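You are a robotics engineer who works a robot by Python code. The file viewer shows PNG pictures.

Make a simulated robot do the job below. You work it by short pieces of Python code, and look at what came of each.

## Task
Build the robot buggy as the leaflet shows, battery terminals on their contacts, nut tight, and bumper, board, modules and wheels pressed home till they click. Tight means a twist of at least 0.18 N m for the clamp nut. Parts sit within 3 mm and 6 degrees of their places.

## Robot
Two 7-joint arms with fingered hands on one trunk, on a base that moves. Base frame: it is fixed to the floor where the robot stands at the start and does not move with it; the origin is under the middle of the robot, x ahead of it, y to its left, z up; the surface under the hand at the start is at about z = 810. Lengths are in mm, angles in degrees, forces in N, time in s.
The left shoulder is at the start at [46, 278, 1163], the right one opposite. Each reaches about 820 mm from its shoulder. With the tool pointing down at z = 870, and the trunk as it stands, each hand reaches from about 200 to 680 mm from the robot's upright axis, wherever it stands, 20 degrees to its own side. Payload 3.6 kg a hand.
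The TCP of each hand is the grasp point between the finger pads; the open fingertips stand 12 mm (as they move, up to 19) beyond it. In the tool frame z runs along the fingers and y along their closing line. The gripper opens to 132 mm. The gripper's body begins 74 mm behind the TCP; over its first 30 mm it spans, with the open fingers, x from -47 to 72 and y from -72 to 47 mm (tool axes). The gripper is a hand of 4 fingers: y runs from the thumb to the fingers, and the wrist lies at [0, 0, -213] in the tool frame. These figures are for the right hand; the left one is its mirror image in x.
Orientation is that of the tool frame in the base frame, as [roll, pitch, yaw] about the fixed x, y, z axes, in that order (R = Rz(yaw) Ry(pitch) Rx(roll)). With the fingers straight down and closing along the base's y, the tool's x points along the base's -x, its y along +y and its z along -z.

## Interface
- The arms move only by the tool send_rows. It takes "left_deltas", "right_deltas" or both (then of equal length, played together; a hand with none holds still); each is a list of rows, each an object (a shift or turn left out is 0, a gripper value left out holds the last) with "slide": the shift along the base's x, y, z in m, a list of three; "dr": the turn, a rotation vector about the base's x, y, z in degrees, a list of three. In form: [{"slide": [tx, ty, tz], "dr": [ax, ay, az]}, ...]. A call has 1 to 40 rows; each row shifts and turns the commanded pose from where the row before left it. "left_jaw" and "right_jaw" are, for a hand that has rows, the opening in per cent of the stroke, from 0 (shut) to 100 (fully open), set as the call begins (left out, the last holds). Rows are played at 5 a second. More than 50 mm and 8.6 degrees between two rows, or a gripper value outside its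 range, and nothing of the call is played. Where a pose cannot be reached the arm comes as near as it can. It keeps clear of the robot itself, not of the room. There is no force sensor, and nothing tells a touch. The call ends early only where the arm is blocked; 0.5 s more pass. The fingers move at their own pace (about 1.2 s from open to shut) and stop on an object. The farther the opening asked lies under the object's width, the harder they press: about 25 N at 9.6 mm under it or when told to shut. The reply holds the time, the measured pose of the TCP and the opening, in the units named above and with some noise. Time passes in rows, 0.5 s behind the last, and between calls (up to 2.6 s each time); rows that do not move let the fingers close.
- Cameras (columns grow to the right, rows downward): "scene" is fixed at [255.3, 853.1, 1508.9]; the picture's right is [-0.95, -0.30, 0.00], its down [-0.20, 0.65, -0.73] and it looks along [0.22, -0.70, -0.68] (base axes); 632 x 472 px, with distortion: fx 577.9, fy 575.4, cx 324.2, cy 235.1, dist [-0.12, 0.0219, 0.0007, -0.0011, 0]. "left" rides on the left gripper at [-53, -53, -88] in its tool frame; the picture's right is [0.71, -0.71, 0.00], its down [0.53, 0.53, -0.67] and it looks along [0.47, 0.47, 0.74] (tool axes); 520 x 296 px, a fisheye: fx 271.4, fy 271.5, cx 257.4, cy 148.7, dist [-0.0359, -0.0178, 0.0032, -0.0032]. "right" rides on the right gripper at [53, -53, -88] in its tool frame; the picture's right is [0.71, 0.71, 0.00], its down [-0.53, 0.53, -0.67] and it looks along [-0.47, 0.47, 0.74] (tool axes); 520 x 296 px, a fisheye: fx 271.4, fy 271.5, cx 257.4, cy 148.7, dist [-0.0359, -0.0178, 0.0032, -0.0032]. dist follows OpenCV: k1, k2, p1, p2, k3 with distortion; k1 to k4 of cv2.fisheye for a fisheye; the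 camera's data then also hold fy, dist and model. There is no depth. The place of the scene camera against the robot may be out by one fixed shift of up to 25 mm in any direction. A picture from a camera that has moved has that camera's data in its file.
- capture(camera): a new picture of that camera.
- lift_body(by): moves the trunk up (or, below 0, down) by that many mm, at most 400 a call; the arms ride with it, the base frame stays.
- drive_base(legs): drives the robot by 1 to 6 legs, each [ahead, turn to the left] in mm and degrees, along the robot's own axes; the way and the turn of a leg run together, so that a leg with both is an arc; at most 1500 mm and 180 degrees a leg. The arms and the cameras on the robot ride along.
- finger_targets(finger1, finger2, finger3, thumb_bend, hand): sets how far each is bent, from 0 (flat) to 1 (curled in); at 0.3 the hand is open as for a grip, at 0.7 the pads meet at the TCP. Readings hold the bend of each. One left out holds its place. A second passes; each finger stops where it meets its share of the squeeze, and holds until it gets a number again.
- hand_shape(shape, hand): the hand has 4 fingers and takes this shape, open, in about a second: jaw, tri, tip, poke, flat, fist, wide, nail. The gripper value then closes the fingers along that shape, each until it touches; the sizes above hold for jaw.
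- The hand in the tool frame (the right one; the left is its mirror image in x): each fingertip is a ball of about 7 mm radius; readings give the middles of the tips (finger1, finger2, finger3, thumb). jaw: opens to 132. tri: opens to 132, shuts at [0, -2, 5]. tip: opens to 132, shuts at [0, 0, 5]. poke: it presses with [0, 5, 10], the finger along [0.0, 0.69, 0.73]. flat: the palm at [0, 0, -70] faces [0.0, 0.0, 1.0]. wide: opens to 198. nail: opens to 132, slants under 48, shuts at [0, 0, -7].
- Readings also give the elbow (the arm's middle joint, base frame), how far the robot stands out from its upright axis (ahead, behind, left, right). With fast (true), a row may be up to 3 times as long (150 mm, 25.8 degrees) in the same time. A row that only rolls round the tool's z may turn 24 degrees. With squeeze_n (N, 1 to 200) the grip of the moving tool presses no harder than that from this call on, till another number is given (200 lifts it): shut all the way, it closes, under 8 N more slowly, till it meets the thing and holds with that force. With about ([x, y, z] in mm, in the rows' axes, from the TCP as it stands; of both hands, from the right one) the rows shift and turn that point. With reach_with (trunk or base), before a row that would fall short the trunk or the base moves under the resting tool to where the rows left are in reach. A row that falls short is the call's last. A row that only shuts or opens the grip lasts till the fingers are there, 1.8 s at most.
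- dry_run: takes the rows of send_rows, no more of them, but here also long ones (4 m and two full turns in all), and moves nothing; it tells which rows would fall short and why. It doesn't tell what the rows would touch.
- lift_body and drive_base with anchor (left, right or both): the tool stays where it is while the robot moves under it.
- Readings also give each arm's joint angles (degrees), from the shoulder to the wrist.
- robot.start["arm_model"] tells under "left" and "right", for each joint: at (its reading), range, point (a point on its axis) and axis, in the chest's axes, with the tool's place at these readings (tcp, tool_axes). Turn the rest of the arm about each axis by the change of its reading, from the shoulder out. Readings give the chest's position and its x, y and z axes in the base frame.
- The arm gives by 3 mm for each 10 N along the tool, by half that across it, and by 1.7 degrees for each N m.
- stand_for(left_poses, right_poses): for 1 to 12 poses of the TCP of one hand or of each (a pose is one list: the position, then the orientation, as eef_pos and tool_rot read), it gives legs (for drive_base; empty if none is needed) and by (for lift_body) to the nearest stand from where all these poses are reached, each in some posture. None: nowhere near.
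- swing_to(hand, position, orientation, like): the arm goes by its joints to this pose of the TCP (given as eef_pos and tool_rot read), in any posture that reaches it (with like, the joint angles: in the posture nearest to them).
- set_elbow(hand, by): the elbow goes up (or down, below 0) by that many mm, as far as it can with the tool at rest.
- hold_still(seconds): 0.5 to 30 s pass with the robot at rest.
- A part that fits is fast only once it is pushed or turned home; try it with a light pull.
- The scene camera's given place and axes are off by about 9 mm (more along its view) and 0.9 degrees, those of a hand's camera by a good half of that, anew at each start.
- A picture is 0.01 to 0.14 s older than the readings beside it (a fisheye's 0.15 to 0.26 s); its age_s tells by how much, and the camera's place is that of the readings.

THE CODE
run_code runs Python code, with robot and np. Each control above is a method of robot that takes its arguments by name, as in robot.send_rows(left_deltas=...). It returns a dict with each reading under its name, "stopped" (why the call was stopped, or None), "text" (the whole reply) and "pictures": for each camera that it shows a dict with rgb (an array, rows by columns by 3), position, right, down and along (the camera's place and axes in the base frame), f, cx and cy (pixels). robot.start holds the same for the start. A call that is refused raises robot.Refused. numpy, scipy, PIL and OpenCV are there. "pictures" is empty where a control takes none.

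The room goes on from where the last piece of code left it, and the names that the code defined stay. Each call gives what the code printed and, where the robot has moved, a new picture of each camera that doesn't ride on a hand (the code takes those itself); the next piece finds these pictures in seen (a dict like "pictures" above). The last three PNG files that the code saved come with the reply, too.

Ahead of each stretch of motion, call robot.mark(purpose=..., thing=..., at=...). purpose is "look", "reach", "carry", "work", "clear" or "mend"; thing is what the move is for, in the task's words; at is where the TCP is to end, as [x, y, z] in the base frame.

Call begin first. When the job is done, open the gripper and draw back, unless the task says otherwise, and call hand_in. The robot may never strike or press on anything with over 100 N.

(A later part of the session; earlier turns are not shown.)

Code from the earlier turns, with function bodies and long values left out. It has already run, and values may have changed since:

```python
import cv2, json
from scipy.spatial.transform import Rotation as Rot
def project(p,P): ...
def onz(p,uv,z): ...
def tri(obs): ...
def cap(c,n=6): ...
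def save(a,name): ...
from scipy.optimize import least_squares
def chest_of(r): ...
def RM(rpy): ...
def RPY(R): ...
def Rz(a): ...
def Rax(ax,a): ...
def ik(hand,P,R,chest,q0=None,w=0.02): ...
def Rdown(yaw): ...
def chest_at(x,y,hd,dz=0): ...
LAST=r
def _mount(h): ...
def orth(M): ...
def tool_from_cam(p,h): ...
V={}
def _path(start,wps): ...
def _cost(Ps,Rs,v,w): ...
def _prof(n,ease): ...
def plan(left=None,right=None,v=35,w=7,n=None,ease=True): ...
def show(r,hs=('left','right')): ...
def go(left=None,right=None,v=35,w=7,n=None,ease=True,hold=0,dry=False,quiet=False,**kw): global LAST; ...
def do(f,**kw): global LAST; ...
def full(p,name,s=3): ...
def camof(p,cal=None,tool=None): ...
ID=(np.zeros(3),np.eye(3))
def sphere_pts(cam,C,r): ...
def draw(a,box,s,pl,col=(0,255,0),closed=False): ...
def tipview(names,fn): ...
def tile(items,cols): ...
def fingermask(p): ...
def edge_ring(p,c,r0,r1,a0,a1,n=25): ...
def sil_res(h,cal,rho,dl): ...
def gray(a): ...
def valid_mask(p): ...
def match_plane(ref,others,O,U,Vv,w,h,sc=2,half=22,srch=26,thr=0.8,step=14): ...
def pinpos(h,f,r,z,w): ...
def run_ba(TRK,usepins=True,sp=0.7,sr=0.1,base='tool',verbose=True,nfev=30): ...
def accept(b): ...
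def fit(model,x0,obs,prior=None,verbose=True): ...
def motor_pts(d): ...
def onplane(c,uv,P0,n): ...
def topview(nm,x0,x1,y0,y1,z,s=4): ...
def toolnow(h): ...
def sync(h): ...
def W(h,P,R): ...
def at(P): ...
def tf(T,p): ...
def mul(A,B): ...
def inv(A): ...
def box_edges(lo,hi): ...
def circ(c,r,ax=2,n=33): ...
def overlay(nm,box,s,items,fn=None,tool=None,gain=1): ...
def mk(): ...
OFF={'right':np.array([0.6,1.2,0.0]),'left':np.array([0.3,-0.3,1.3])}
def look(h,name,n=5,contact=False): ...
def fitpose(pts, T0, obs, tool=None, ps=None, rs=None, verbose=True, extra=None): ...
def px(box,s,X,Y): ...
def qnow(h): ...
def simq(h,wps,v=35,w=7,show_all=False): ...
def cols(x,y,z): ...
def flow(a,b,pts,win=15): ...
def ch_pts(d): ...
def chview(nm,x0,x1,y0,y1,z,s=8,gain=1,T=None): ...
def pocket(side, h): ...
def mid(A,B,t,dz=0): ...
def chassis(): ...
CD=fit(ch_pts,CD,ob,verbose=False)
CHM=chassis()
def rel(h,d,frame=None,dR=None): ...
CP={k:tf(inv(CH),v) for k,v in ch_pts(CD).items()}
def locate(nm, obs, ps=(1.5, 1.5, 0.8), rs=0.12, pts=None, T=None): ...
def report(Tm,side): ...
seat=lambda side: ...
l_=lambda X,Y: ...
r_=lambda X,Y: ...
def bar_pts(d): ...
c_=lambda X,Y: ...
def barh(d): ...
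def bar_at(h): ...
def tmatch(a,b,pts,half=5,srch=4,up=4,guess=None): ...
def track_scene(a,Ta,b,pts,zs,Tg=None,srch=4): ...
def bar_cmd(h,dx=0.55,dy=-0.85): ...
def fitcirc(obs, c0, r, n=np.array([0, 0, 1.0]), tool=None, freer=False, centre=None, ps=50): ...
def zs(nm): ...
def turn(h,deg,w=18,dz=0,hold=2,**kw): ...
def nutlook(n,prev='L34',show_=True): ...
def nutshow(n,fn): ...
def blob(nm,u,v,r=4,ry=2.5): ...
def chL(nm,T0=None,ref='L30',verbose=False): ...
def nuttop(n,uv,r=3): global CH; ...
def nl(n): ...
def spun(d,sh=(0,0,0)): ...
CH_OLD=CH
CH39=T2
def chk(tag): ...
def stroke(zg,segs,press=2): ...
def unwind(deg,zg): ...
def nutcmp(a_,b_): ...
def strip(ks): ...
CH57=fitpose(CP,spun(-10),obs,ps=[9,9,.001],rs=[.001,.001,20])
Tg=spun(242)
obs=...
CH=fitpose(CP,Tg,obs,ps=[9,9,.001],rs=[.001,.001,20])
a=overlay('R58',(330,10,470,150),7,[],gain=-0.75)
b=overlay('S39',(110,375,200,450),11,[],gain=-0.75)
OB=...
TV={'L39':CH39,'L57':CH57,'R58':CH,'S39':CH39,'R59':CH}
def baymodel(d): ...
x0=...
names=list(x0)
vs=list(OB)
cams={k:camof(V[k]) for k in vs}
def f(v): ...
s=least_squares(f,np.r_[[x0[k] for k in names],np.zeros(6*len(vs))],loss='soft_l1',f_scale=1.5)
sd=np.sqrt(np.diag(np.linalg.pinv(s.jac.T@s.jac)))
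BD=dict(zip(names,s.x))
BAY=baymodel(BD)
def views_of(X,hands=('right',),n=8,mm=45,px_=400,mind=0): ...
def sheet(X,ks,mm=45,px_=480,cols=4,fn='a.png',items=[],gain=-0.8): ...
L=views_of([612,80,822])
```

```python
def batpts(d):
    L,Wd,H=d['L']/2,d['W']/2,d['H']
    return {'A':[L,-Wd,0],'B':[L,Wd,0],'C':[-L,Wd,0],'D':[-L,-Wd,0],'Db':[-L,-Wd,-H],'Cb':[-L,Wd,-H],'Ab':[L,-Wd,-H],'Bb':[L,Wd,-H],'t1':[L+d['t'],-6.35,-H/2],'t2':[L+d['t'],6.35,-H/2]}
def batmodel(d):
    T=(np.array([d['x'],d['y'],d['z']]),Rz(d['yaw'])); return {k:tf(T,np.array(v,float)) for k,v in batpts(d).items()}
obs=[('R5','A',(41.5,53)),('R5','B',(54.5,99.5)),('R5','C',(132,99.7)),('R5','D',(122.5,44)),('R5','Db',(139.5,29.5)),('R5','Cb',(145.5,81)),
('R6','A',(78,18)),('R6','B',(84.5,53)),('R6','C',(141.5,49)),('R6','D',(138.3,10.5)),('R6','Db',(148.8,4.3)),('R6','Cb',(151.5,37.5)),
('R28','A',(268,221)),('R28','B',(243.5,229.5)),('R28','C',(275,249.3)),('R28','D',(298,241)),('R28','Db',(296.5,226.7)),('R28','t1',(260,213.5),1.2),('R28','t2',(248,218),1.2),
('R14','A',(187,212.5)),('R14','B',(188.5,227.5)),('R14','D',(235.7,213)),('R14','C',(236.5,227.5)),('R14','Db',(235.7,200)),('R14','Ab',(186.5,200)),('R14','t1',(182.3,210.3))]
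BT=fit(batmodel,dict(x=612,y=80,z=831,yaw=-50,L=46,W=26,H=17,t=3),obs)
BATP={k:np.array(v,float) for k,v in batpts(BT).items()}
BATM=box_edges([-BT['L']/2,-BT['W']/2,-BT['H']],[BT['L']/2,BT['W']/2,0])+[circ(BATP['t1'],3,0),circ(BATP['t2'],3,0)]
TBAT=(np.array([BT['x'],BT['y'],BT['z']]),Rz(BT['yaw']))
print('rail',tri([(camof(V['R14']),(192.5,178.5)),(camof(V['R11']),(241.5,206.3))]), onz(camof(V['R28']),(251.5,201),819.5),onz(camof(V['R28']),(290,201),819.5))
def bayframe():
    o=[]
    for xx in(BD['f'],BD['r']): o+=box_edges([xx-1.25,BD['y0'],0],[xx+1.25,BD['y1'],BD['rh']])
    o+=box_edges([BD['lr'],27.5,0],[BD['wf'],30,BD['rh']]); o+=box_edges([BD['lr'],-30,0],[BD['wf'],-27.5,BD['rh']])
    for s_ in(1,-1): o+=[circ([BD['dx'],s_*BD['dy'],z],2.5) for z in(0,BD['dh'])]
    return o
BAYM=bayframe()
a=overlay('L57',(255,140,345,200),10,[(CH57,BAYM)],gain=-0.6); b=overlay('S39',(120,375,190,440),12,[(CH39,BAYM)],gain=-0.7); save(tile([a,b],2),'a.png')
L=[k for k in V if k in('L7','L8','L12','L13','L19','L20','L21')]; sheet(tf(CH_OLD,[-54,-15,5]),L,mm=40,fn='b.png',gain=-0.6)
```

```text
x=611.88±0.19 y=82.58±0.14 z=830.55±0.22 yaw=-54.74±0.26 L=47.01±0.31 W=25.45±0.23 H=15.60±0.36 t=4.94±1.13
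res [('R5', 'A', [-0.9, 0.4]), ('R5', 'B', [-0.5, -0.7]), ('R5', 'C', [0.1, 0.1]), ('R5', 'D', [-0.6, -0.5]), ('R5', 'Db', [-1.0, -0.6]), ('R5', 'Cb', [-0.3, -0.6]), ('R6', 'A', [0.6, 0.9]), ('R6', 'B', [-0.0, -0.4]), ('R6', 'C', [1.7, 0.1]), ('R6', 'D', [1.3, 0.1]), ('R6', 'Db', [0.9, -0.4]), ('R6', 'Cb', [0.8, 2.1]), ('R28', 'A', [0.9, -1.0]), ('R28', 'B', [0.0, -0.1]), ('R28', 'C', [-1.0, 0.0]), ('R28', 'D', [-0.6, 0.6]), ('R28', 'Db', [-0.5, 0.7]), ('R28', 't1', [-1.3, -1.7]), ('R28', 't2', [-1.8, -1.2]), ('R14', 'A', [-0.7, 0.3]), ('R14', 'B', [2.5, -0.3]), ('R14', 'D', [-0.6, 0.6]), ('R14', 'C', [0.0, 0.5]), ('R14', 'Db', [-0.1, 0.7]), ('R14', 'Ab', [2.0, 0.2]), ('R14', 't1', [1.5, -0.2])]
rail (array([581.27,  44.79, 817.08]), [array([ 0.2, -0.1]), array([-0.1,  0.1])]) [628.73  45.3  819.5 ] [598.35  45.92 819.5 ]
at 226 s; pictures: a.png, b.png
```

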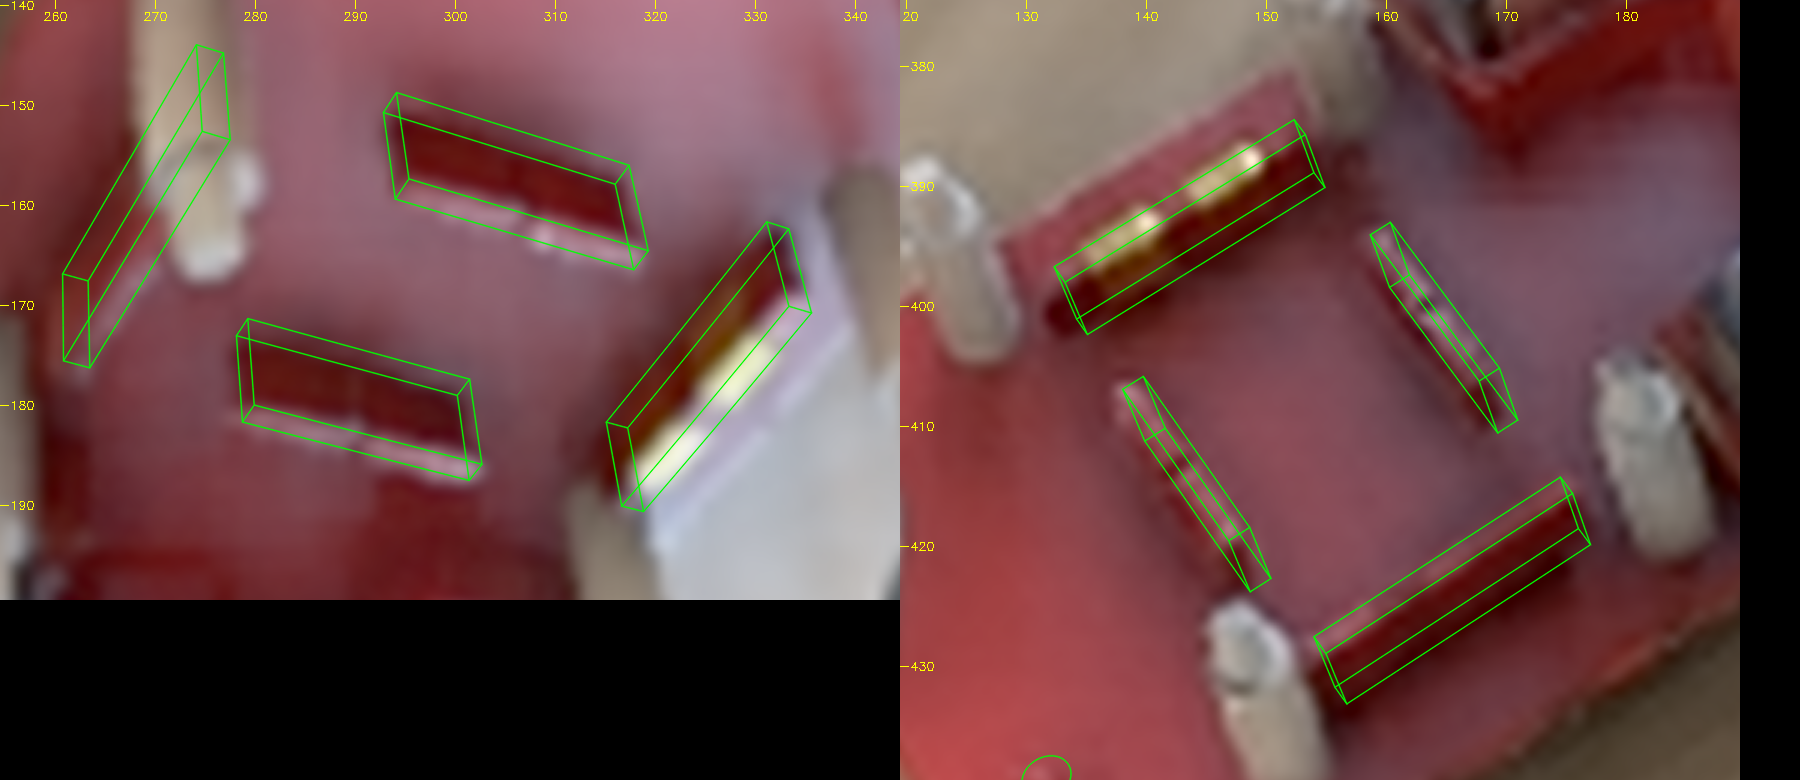

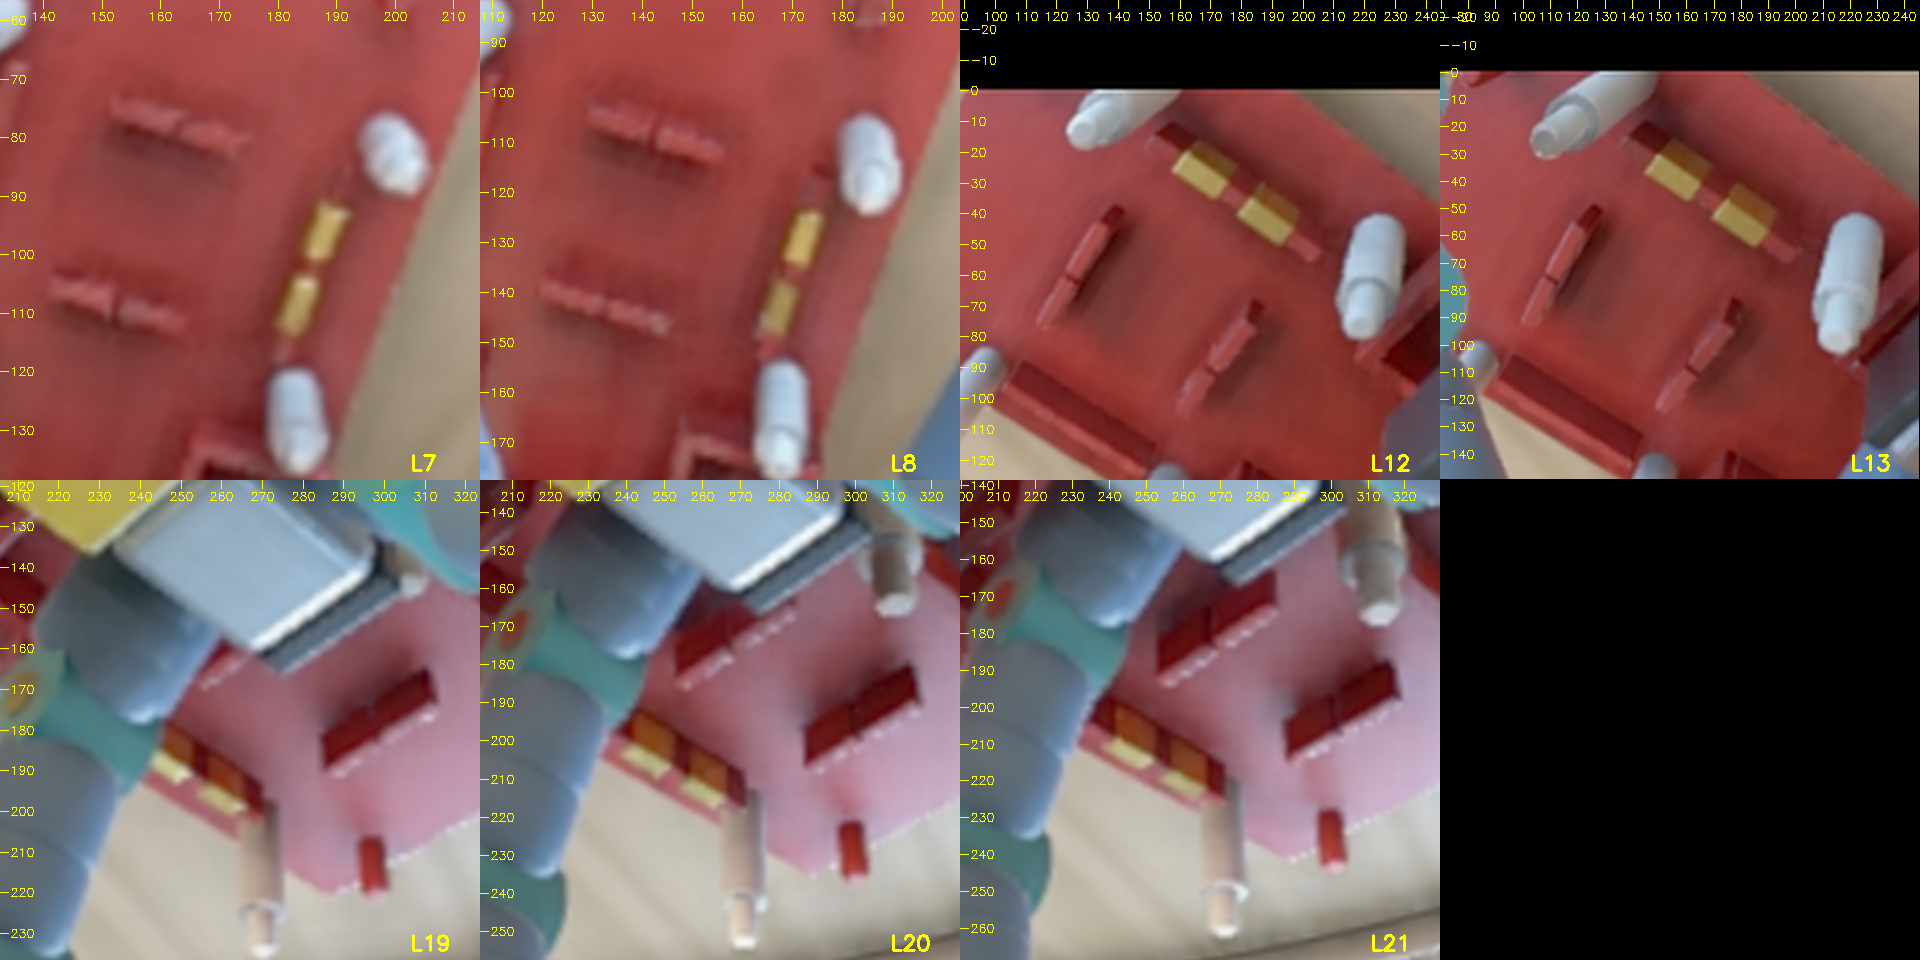

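```python
T12=(np.array([CD['x'],CD['y'],CD['z']]),Rz(CD['yaw']))
a=overlay('L13',(70,0,240,150),8,[],gain=-0.6); save(a,'a.png')
b=overlay('L21',(225,150,335,270),9,[],gain=-0.6); save(b,'b.png')
```

```text
at 226 s; pictures: a.png, b.png
```

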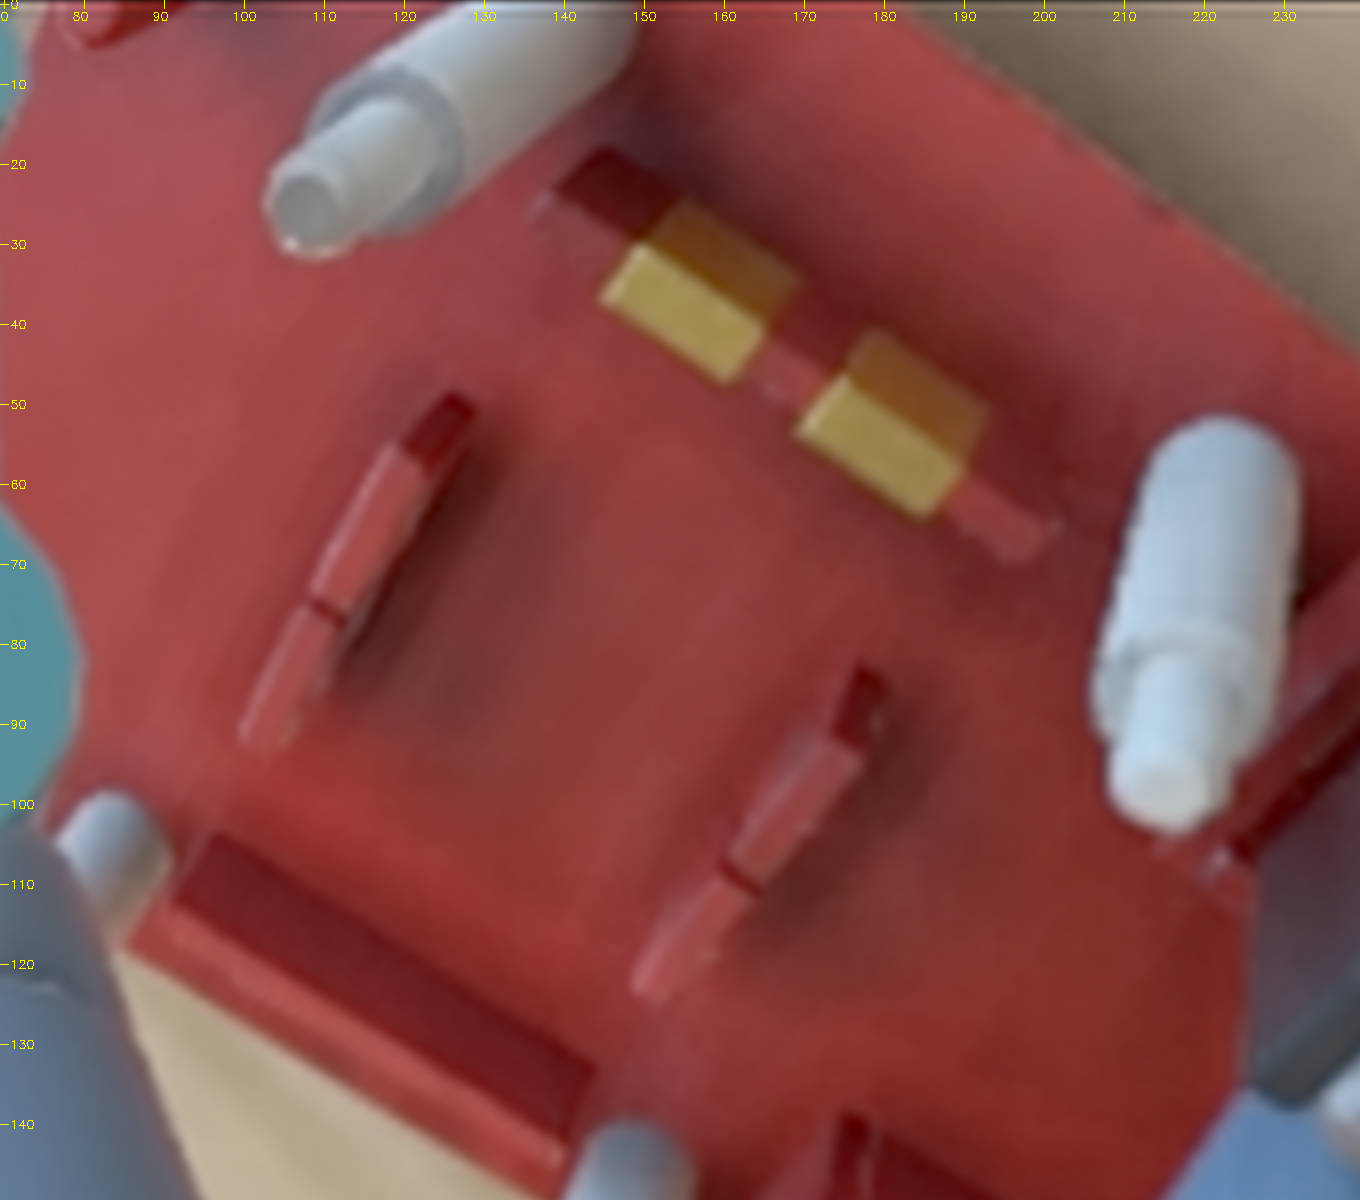

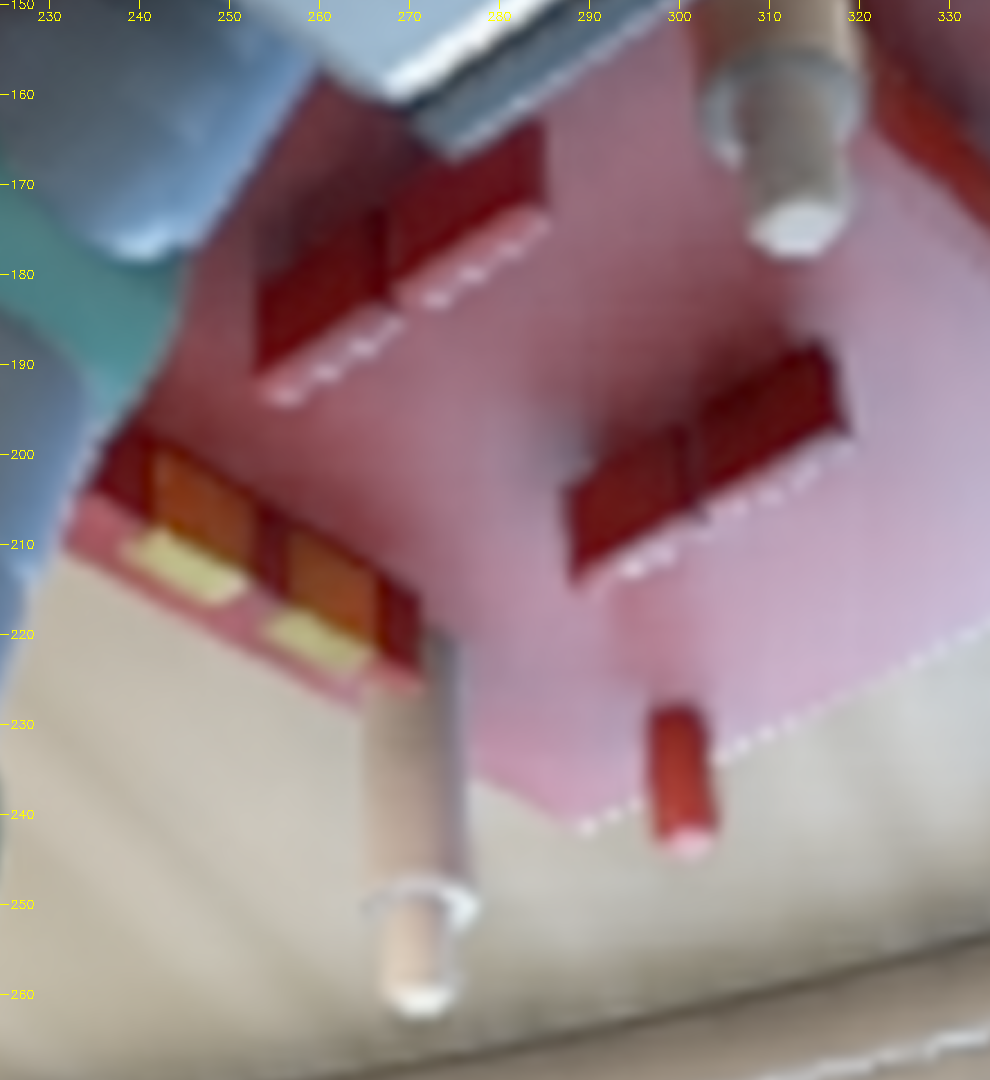

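```python
P={**BAY}
T13=fitpose(P,T12,[('L13','FR',(107.5,25.5)),('L13','RR',(214.5,98.5)),('L13','fr',(120.3,57)),('L13','fl',(101.5,93.3)),('L13','rr',(174.3,92.3)),('L13','rl',(150.5,124))],ps=[3,3,1],rs=[.3,.3,1])
c=camof(V['L13'])
def chp(c,T,uv,z): return tf(inv(T),onplane(c,np.array(uv,float),tf(T,[0,0,z]),T[1][:,2]))
for nm,uv,z in [('contact inner top',(144.5,37),11.2),('',(160,47.5),11.2),('',(169,54),11.2),('',(185,64.5),11.2),('contact outer',(150,30.3),11.2),('',(189.7,58),11.2),('contact outer base',(155,24),0),('wall base',(145.3,17.7),0),('wall top outer',(138.5,23.5),10.6),('wall top rear inner',(196,70),10.6),('left wall base inner',(97,103.5),0),('',(144,133),0),('left wall top inner',(90.5,112.5),10.6),('',(140,143),10.6),('front rib inner top',(122.3,58.5),10.6),('outer',(118.3,55),10.6),('rear rib inner top',(171.5,90.5),10.6),('outer',(177,94),10.6),('front rib base',(129.3,51),0),('rear rib base',(177,82.3),0)]:
    print(nm,chp(c,T13,uv,z))
```

```text
d [ 0.21 -0.28 -0.13 -0.2   0.15  0.14] +- [0.42 0.26 0.51 0.28 0.26 0.3 ]
res [('FR', [0.2, -0.1]), ('RR', [-0.3, -0.6]), ('fr', [-0.0, 0.0]), ('fl', [-0.3, -0.2]), ('rr', [0.3, 0.9]), ('rl', [-0.0, 0.5])]
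contact inner top [-43.4  -26.51  11.2 ]
 [-51.54 -26.53  11.2 ]
 [-56.31 -26.42  11.2 ]
 [-64.49 -26.66  11.2 ]
contact outer [-43.75 -30.37  11.2 ]
 [-64.28 -30.34  11.2 ]
contact outer base [-43.03 -28.73   0.  ]
wall base [-37.51 -28.61   0.  ]
wall top outer [-37.84 -29.71  10.6 ]
wall top rear inner [-69.75 -27.21  10.6 ]
left wall base inner [-37.75  29.78   0.  ]
 [-70.7   29.73   0.  ]
left wall top inner [-37.89  27.46  10.6 ]
 [-70.37  27.29  10.6 ]
front rib inner top [-39.92 -11.53  10.6 ]
outer [-37.42 -11.89  10.6 ]
rear rib inner top [-67.13 -11.87  10.6 ]
outer [-70.13 -11.95  10.6 ]
front rib base [-39.76 -10.01   0.  ]
rear rib base [-68.3 -10.4   0. ]
at 226 s; pictures: none, as the robot has not moved
```

```python
Pb=TBAT[0]+TBAT[1]@[1.5,0,0]
wp=[W('right',[560,380,915],Rdown(135)),W('right',[600,130,905],Rdown(127)),W('right',[Pb[0],Pb[1],868],Rdown(125.3))]
simq('right',wp+[W('right',[Pb[0],Pb[1],831],Rdown(125.3))]); go(right=wp+[W('right',[Pb[0],Pb[1],831],Rdown(125.3))],v=42,dry=True);
```

```text
right end q [  63.   60.  -71.   96.   81.  -77. -157.] worst 0.0 min [  63.    5.  -72.   59.   81.  -89. -157.] max [  89.   62.  -69.  101.   86.  -77. -141.] elbow [ 439. -142. 1111.]
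13 rows; every row is in reach
right fingertips at the last pose, as now bent (base frame): [[632.0, 54.0, 827.0], [586.0, 61.0, 827.0], [593.0, 108.0, 827.0], [639.0, 100.0, 827.0]]
at 226 s; pictures: scene
```

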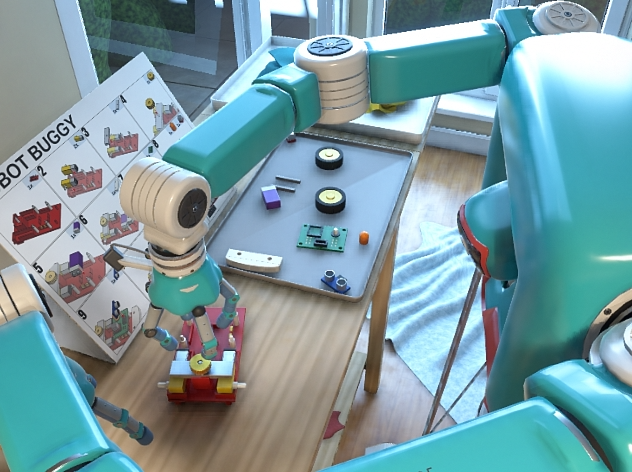

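```python
robot.mark(purpose='reach',thing='battery',at=[613,81,831])
do(robot.hand_shape,shape='tip',hand='right')
go(right=wp,v=42,hold=3,right_jaw=32)
look('right','R60',5); print(LAST['right_fingertips'])
overlay('R60',(0,0,520,296),3,[(TBAT,BATM)],'a.png',gain=-0.7); overlay('R60',(190,40,320,140),10,[(TBAT,BATM)],'b.png',gain=-0.8);
```

```text
right: pos [611.3  81.3 867.3] err [-0.85  1.14 -0.7 ] rot err [-0.08 -0.06  0.3 ] open 43.5 bend [0.08, 0.57, 0.11, 0.57] q [66.4, 62.4, -69.8, 98.8, 84.0, -81.1, -156.6]
[[92.9, -0.1, -7.0], [0.1, 27.0, 5.0], [-91.4, -0.3, -4.5], [0.4, -28.0, 4.6]]
at 230 s; pictures: scene, a.png, b.png
```

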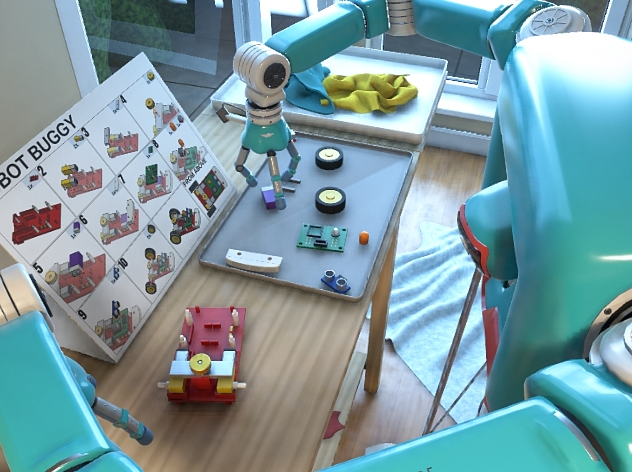

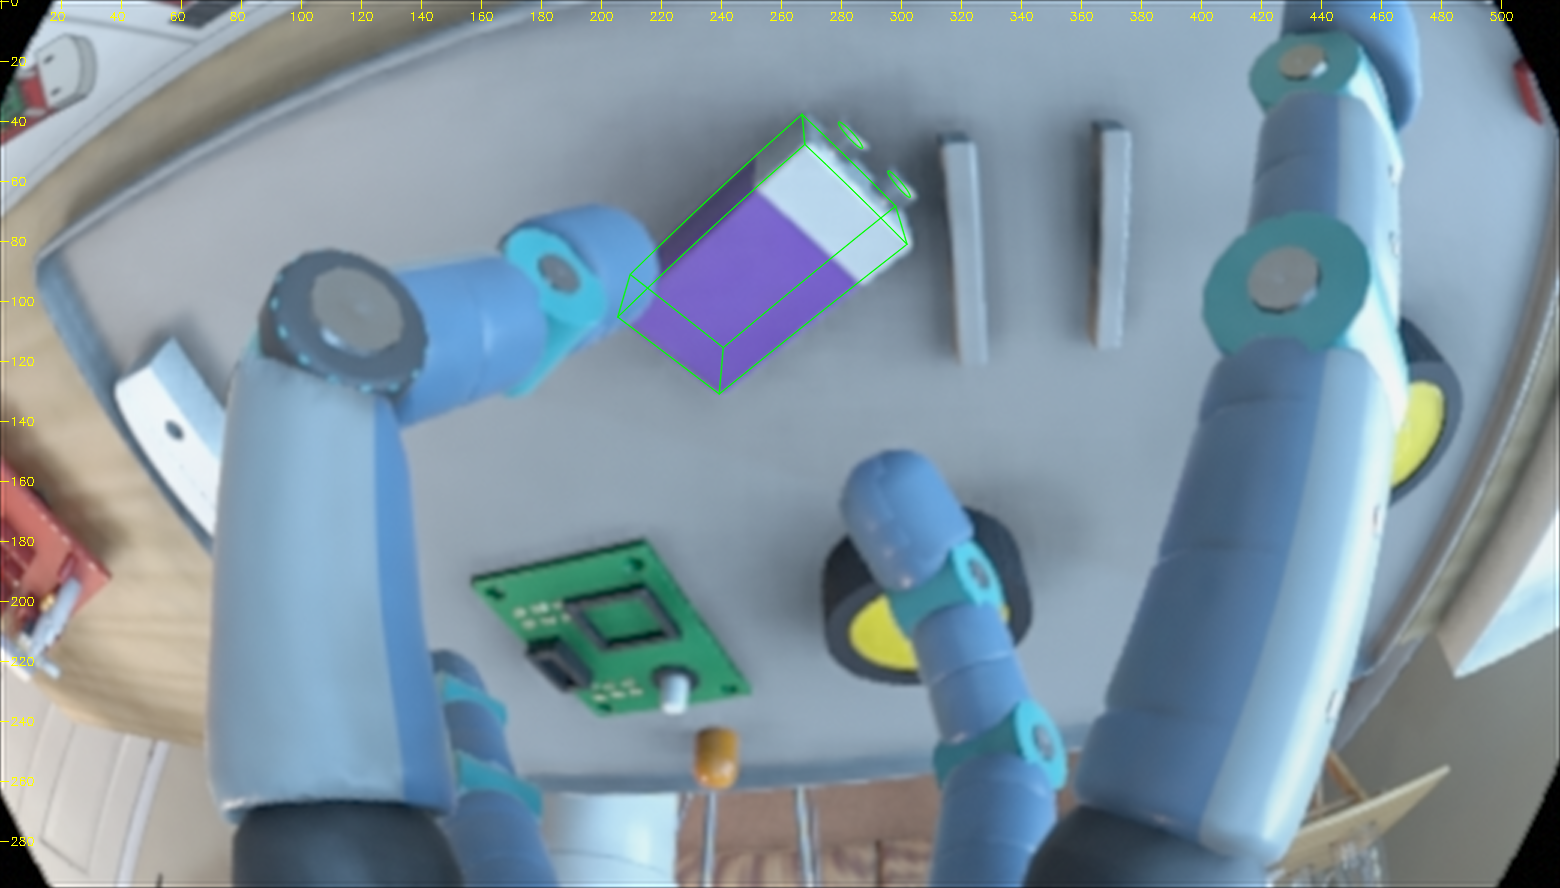

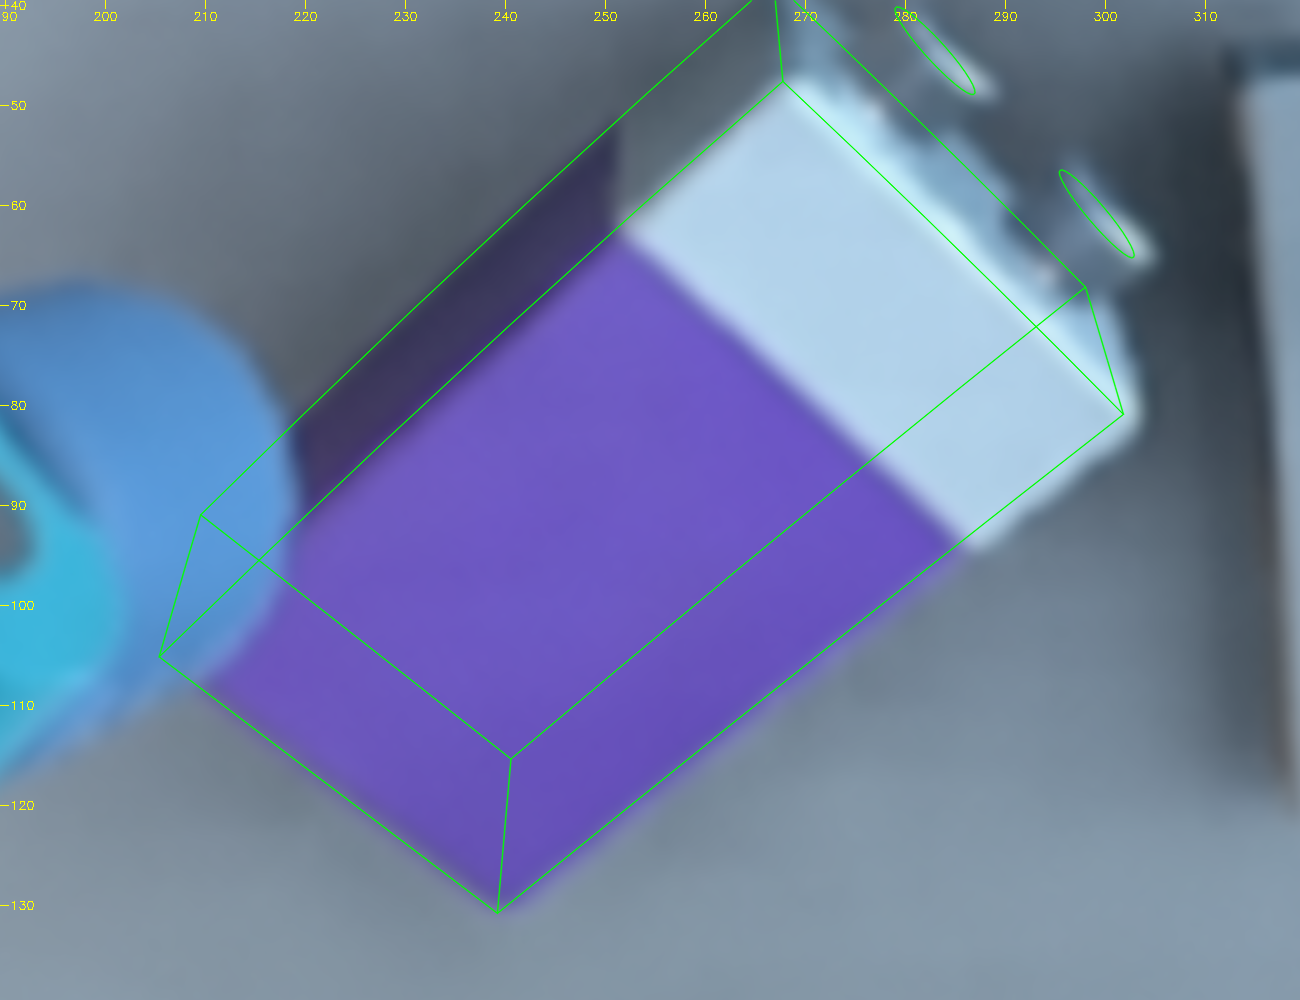

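```python
obs2=[(o[0],o[1],o[2],1.2) for o in obs if o[1] not in('t1','t2')]+[('R60','B',(268.2,47.3)),('R60','A',(303.5,81.3)),('R60','D',(239.7,130.8)),('R60','t2',(284.3,45.3)),('R60','t1',(301,61.7))]
BT=fit(batmodel,BT,obs2,prior={'H':(16,0.5)})
BATP={k:np.array(v,float) for k,v in batpts(BT).items()}
BATM=box_edges([-BT['L']/2,-BT['W']/2,-BT['H']],[BT['L']/2,BT['W']/2,0])+[circ(BATP['t1'],3,0),circ(BATP['t2'],3,0)]
TBAT=(np.array([BT['x'],BT['y'],BT['z']]),Rz(BT['yaw']))
Pb=TBAT[0]+TBAT[1]@[0.5,0,0]; yb=BT['yaw']+180
go(right=[W('right',[Pb[0],Pb[1],831],Rdown(yb))],v=12,hold=1,quiet=True)
go(right=[rel('right',[0,0,0])],n=1,hold=2,right_jaw=0)
robot.mark(purpose='carry',thing='battery',at=at(tf(CH,[-54,2,23])))
go(right=[rel('right',[0,0,25])],v=12,quiet=True)
do(robot.finger_targets,finger1=0,finger3=0,hand='right')
look('right','R61',5); print(LAST['right_fingertips'],LAST['right_opening'])
HBT=mul(inv(W('right',[Pb[0],Pb[1],831]+OFF['right'],Rdown(yb))),TBAT)
overlay('R61',(170,70,340,210),7,[(mul(V['R61']['tool'],HBT),BATM)],'a.png',gain=-0.8);
```

```text
x=611.81±0.15 y=82.27±0.15 z=830.68±0.24 yaw=-55.11±0.32 L=47.24±0.33 W=25.68±0.31 H=15.74±0.40 t=4.93±0.37
res [('R5', 'A', [-1.7, -0.4]), ('R5', 'B', [-1.4, -1.0]), ('R5', 'C', [-0.4, 0.3]), ('R5', 'D', [-0.9, -0.8]), ('R5', 'Db', [-1.1, -1.1]), ('R5', 'Cb', [-0.7, -0.5]), ('R6', 'A', [0.1, 0.3]), ('R6', 'B', [-0.6, -0.7]), ('R6', 'C', [1.4, 0.2]), ('R6', 'D', [1.1, -0.1]), ('R6', 'Db', [0.9, -0.7]), ('R6', 'Cb', [0.5, 2.2]), ('R28', 'A', [1.3, -1.3]), ('R28', 'B', [-0.0, -0.3]), ('R28', 'C', [-1.2, 0.1]), ('R28', 'D', [-0.4, 0.6]), ('R28', 'Db', [-0.3, 0.6]), ('R14', 'A', [-1.1, 0.1]), ('R14', 'B', [2.1, -0.4]), ('R14', 'D', [-0.6, 0.6]), ('R14', 'C', [-0.2, 0.7]), ('R14', 'Db', [-0.2, 0.5]), ('R14', 'Ab',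 [1.7, -0.1]), ('R60', 'B', [0.6, 0.3]), ('R60', 'A', [-0.6, 0.1]), ('R60', 'D', [-0.2, 0.4]), ('R60', 't2', [-0.2, -0.6]), ('R60', 't1', [-0.9, -0.6])]
right: pos [611.4  81.4 832.2] err [-0.09  0.74  1.2 ] rot err [-0.14  0.02  0.21] open 25.0 bend [0.23, 0.64, 0.18, 0.64] q [64.2, 60.4, -72.5, 96.5, 81.5, -77.1, -156.7]
[[97.6, -0.4, -10.4], [0.0, 19.2, 3.6], [-97.9, -0.4, -11.3], [0.8, -14.3, 3.5]] 85.5
at 236 s; pictures: scene, a.png
```

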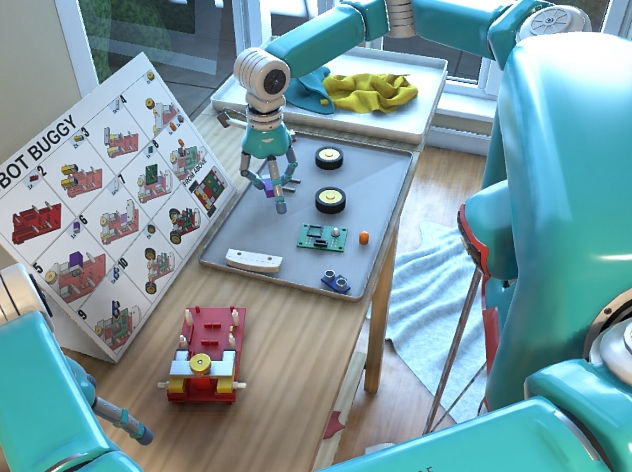

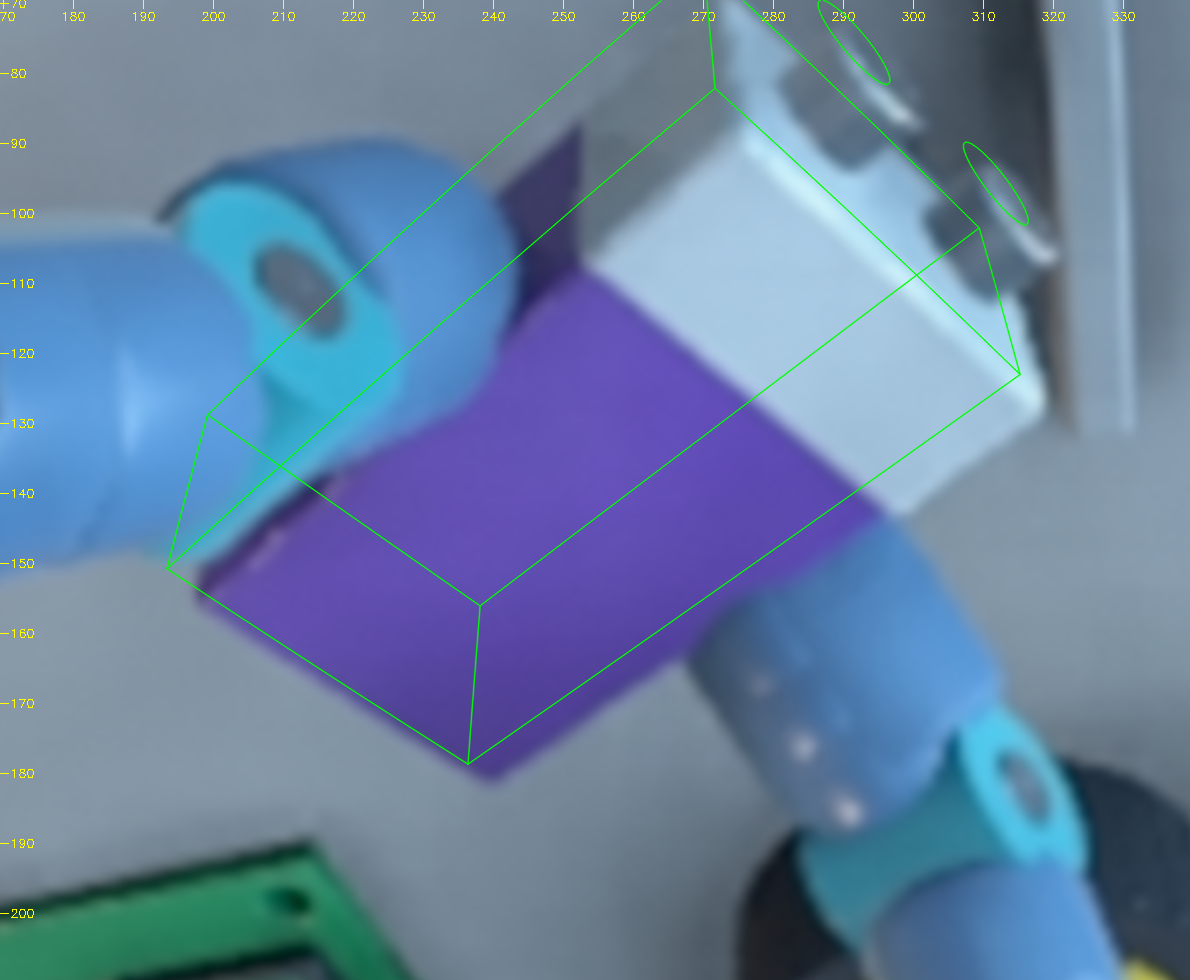

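```python
HBT=fitpose(BATP,HBT,[('R61','B',(275.5,88.7)),('R61','A',(319.3,127.7)),('R61','D',(239.5,181.7)),('R61','C',(197,155.5)),('R61','Bb',(273.3,69.5),1.5),('R61','t2',(295.5,81.5),1.2),('R61','t1',(315.3,101),1.2)],tool=ID,ps=[3,3,1.2],rs=[2,2,2])
print(HBT[0],RPY(HBT[1]))
def bat_at(h,y=2.9,x=-53.9): return mul(CH,(np.array([x,y,h+BT['H']]),Rz(-90)))  # h: underside above the plate
Th=mul(bat_at(20),inv(HBT)); print(Th[0],RPY(Th[1]))
wp=[W('right',[606,130,893],Rdown(110)),W('right',Th[0]+[4,-30,38],Th[1]),W('right',Th[0]+[0,0,24],Th[1])]
simq('right',wp)
go(right=wp,v=36,w=8,quiet=True); go(right=[W('right',*Th)],v=10,hold=4)
look('right','R62',5); look('left','L62',6); look('scene','S62',5)
overlay('R62',(100,0,420,230),5,[(mul(V['R62']['tool'],HBT),BATM),(CH,CHM+BAYM)],'a.png',gain=-0.7); overlay('L62',(250,200,360,290),10,[(mul(V['R62']['tool'],HBT),BATM),(CH,CHM+BAYM)],'b.png',gain=-0.8);
```

```text
d [-0.27  2.43 -0.88  1.11  0.63 -0.12] +- [0.33 0.37 0.63 0.93 0.75 0.44]
res [('B', [0.3, -0.1]), ('A', [-0.7, 0.4]), ('D', [0.3, 0.2]), ('C', [0.1, -0.2]), ('Bb', [0.2, -0.3]), ('t2', [-0.2, -0.5]), ('t1', [-0.1, -0.3])]
[-0.77  2.43 -0.55] [-178.89    0.63   -0.11]
[569.8  407.96 860.21] [ 178.89    0.63 -160.9 ]
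right end q [ 82.  12. -70.  67.  79. -88. -31.] worst 0.0 min [  67.   12.  -71.   67.   79.  -89. -152.] max [ 82.  61. -69.  99.  85. -80. -30.] elbow [ 482.  126. 1109.]
right: pos [570.8 409.  860.9] err [1.6  2.24 0.69] rot err [-0.15  0.09  0.2 ] open 85.9 bend [0.0, 0.64, 0.04, 0.64] q [80.7, 10.8, -71.5, 64.8, 77.8, -85.6, -31.8]
at 242 s; pictures: scene, a.png, b.png
```

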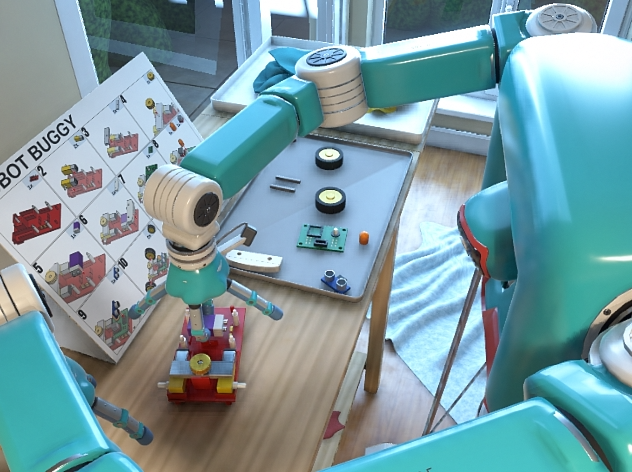

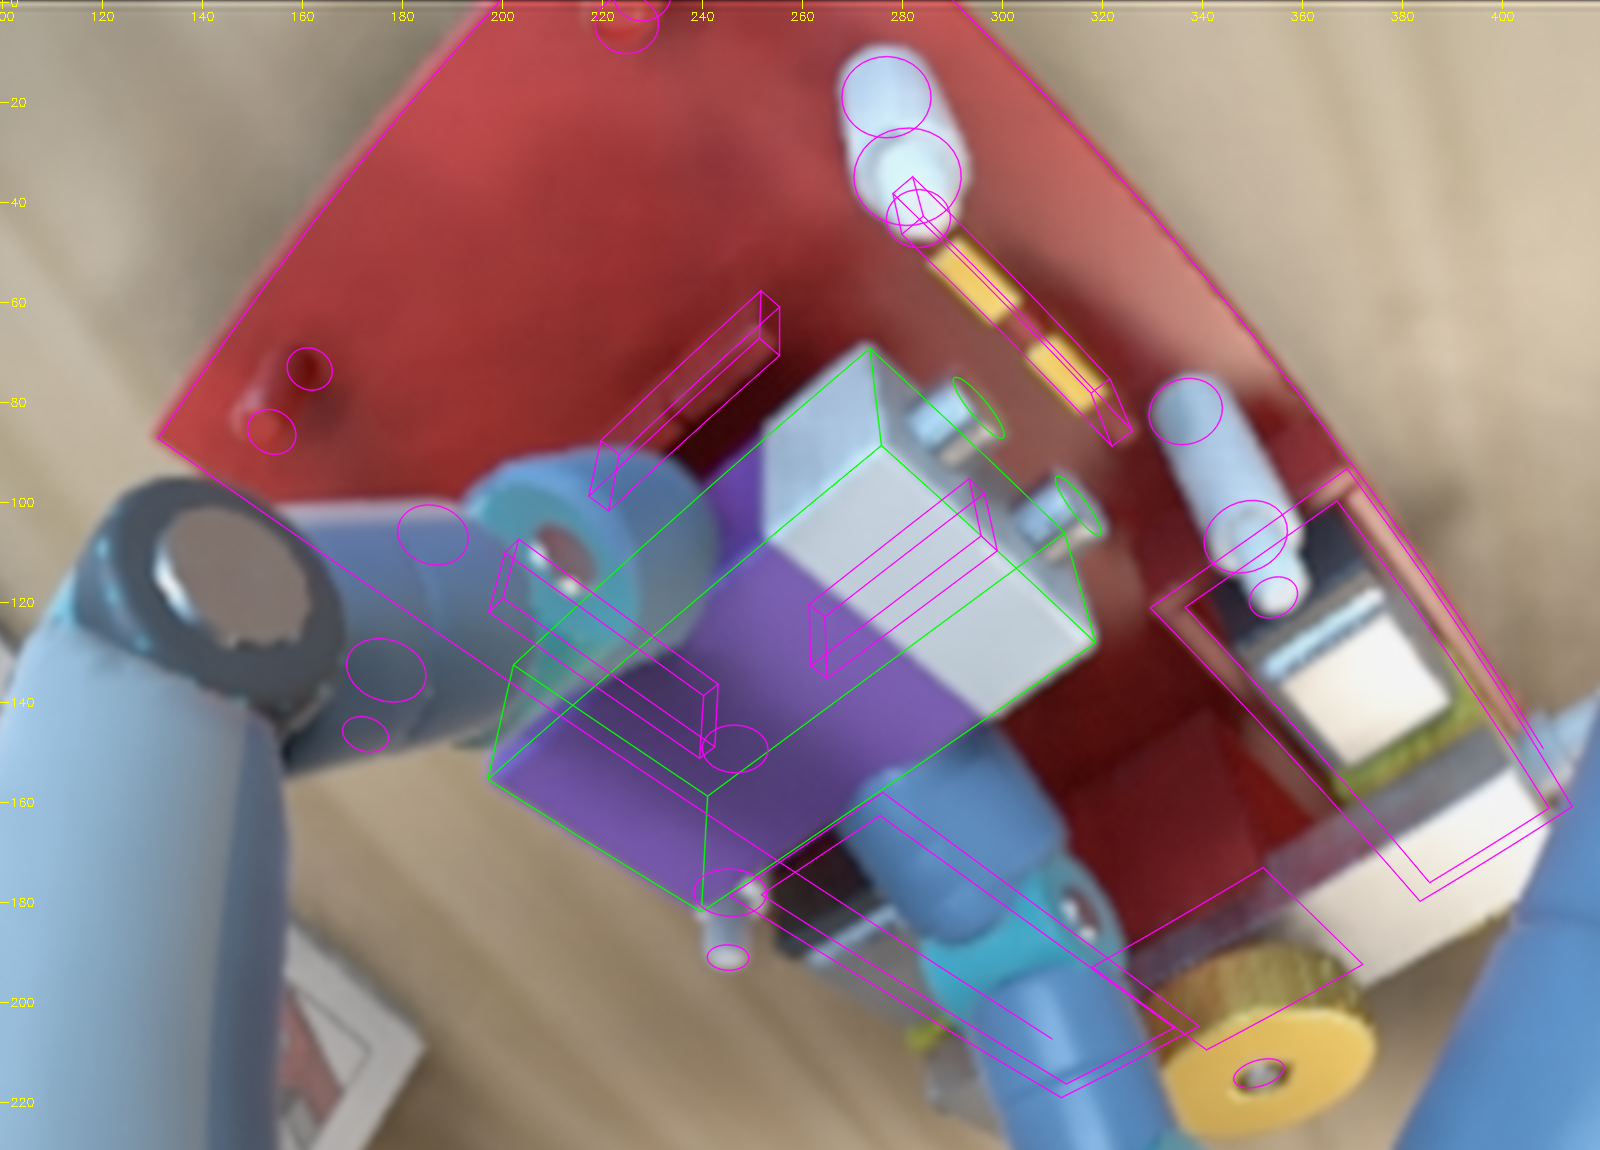

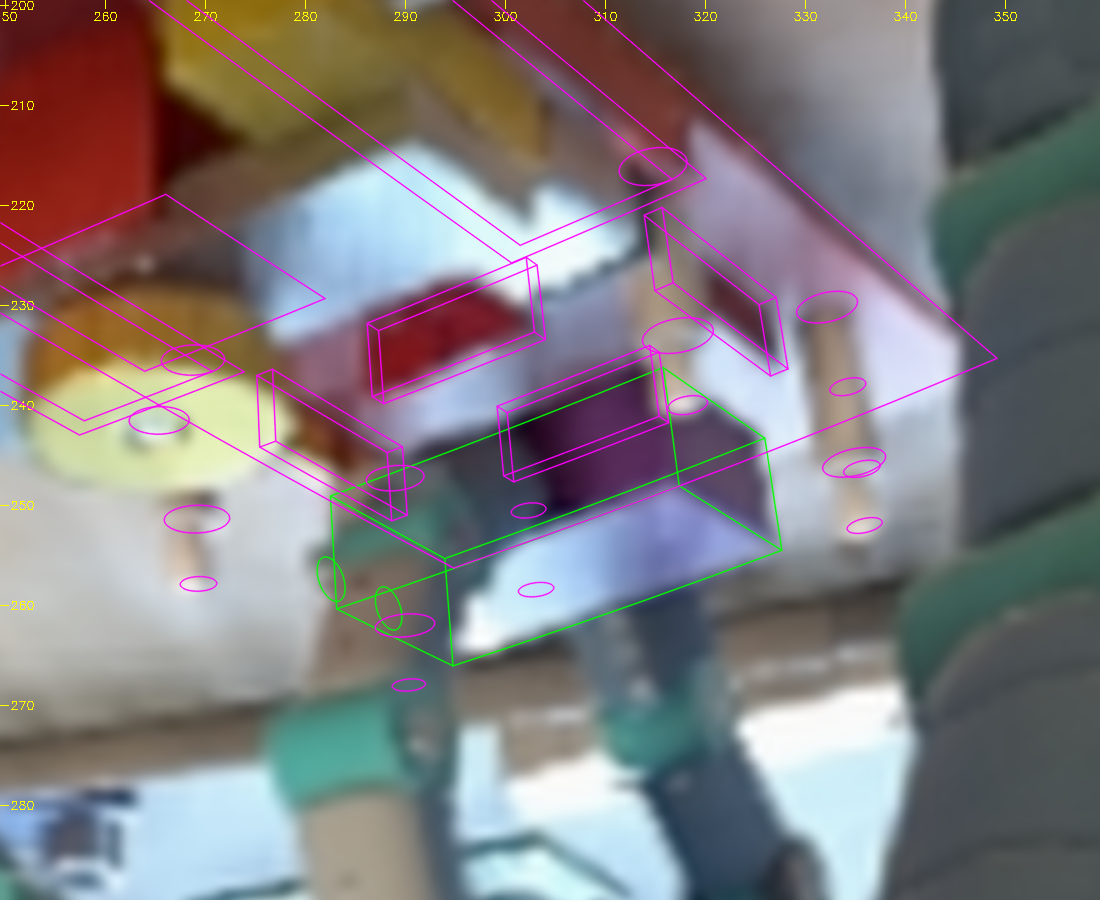

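```python
PTS={**CP,**BAY}
T=locate('R62',{'FR':(283,42.3),'RR':(354.3,118.8),'RL':(245,191),'stud':(351.5,214.7),'pFL':(130,86.5)},pts=PTS)
Tb=mul(inv(CH),mul(T,HBT)); print(Tb[0],RPY(Tb[1]))
def corr(nm,Tgoal,HT,h='right'):
    # commanded pose that puts the held thing at Tgoal, from the true pose seen in view nm
    p=V[nm]; Tn=p.get('tool2',p['tool']); Tt=mul(Tgoal,inv(HT))
    return (p['cmd']+Tt[0]-Tn[0],Tt[1]@Tn[1].T@p['cmdR'])
go(right=[corr('R62',bat_at(14),HBT),corr('R62',bat_at(6.5),HBT)],v=4,hold=3)
look('right','R63',5); look('left','L63',6); print(zs('R62'),zs('R63'))
overlay('R63',(170,30,370,200),7,[(mul(V['R63']['tool'],HBT),BATM)],'a.png',gain=-0.7); overlay('L63',(270,210,345,275),12,[],'b.png',gain=-0.8);
```

```text
R62 shift [-0.05  0.65 -0.19 -0.01 -0.01 -0.02] true-cmd [0.46 2.11 0.01] cam-cmd [0.21 2.27 0.82] read-cmd [1.6  2.24 0.69] res {'FR': [0.1, 0.0], 'RR': [0.4, 0.0], 'RL': [-0.5, 0.5], 'stud': [-0.4, -0.7], 'pFL': [0.3, 0.0]}
[-54.81   3.06  35.75] [  0.07  -0.15 -89.94]
right: pos [570.2 406.9 848.3] err [0.86 1.05 1.6 ] rot err [-0.26  0.2   0.27] open 85.9 bend [0.0, 0.64, 0.04, 0.64] q [79.5, 10.4, -72.1, 64.2, 77.0, -84.6, -32.2]
[860.21   0.21   2.27   0.82   1.6    2.24   0.69  -0.1    0.12   0.08] [846.7    0.76   2.39   0.74   0.86   1.05   1.6   -0.22   0.23   0.16]
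at 244 s; pictures: scene, a.png, b.png
```

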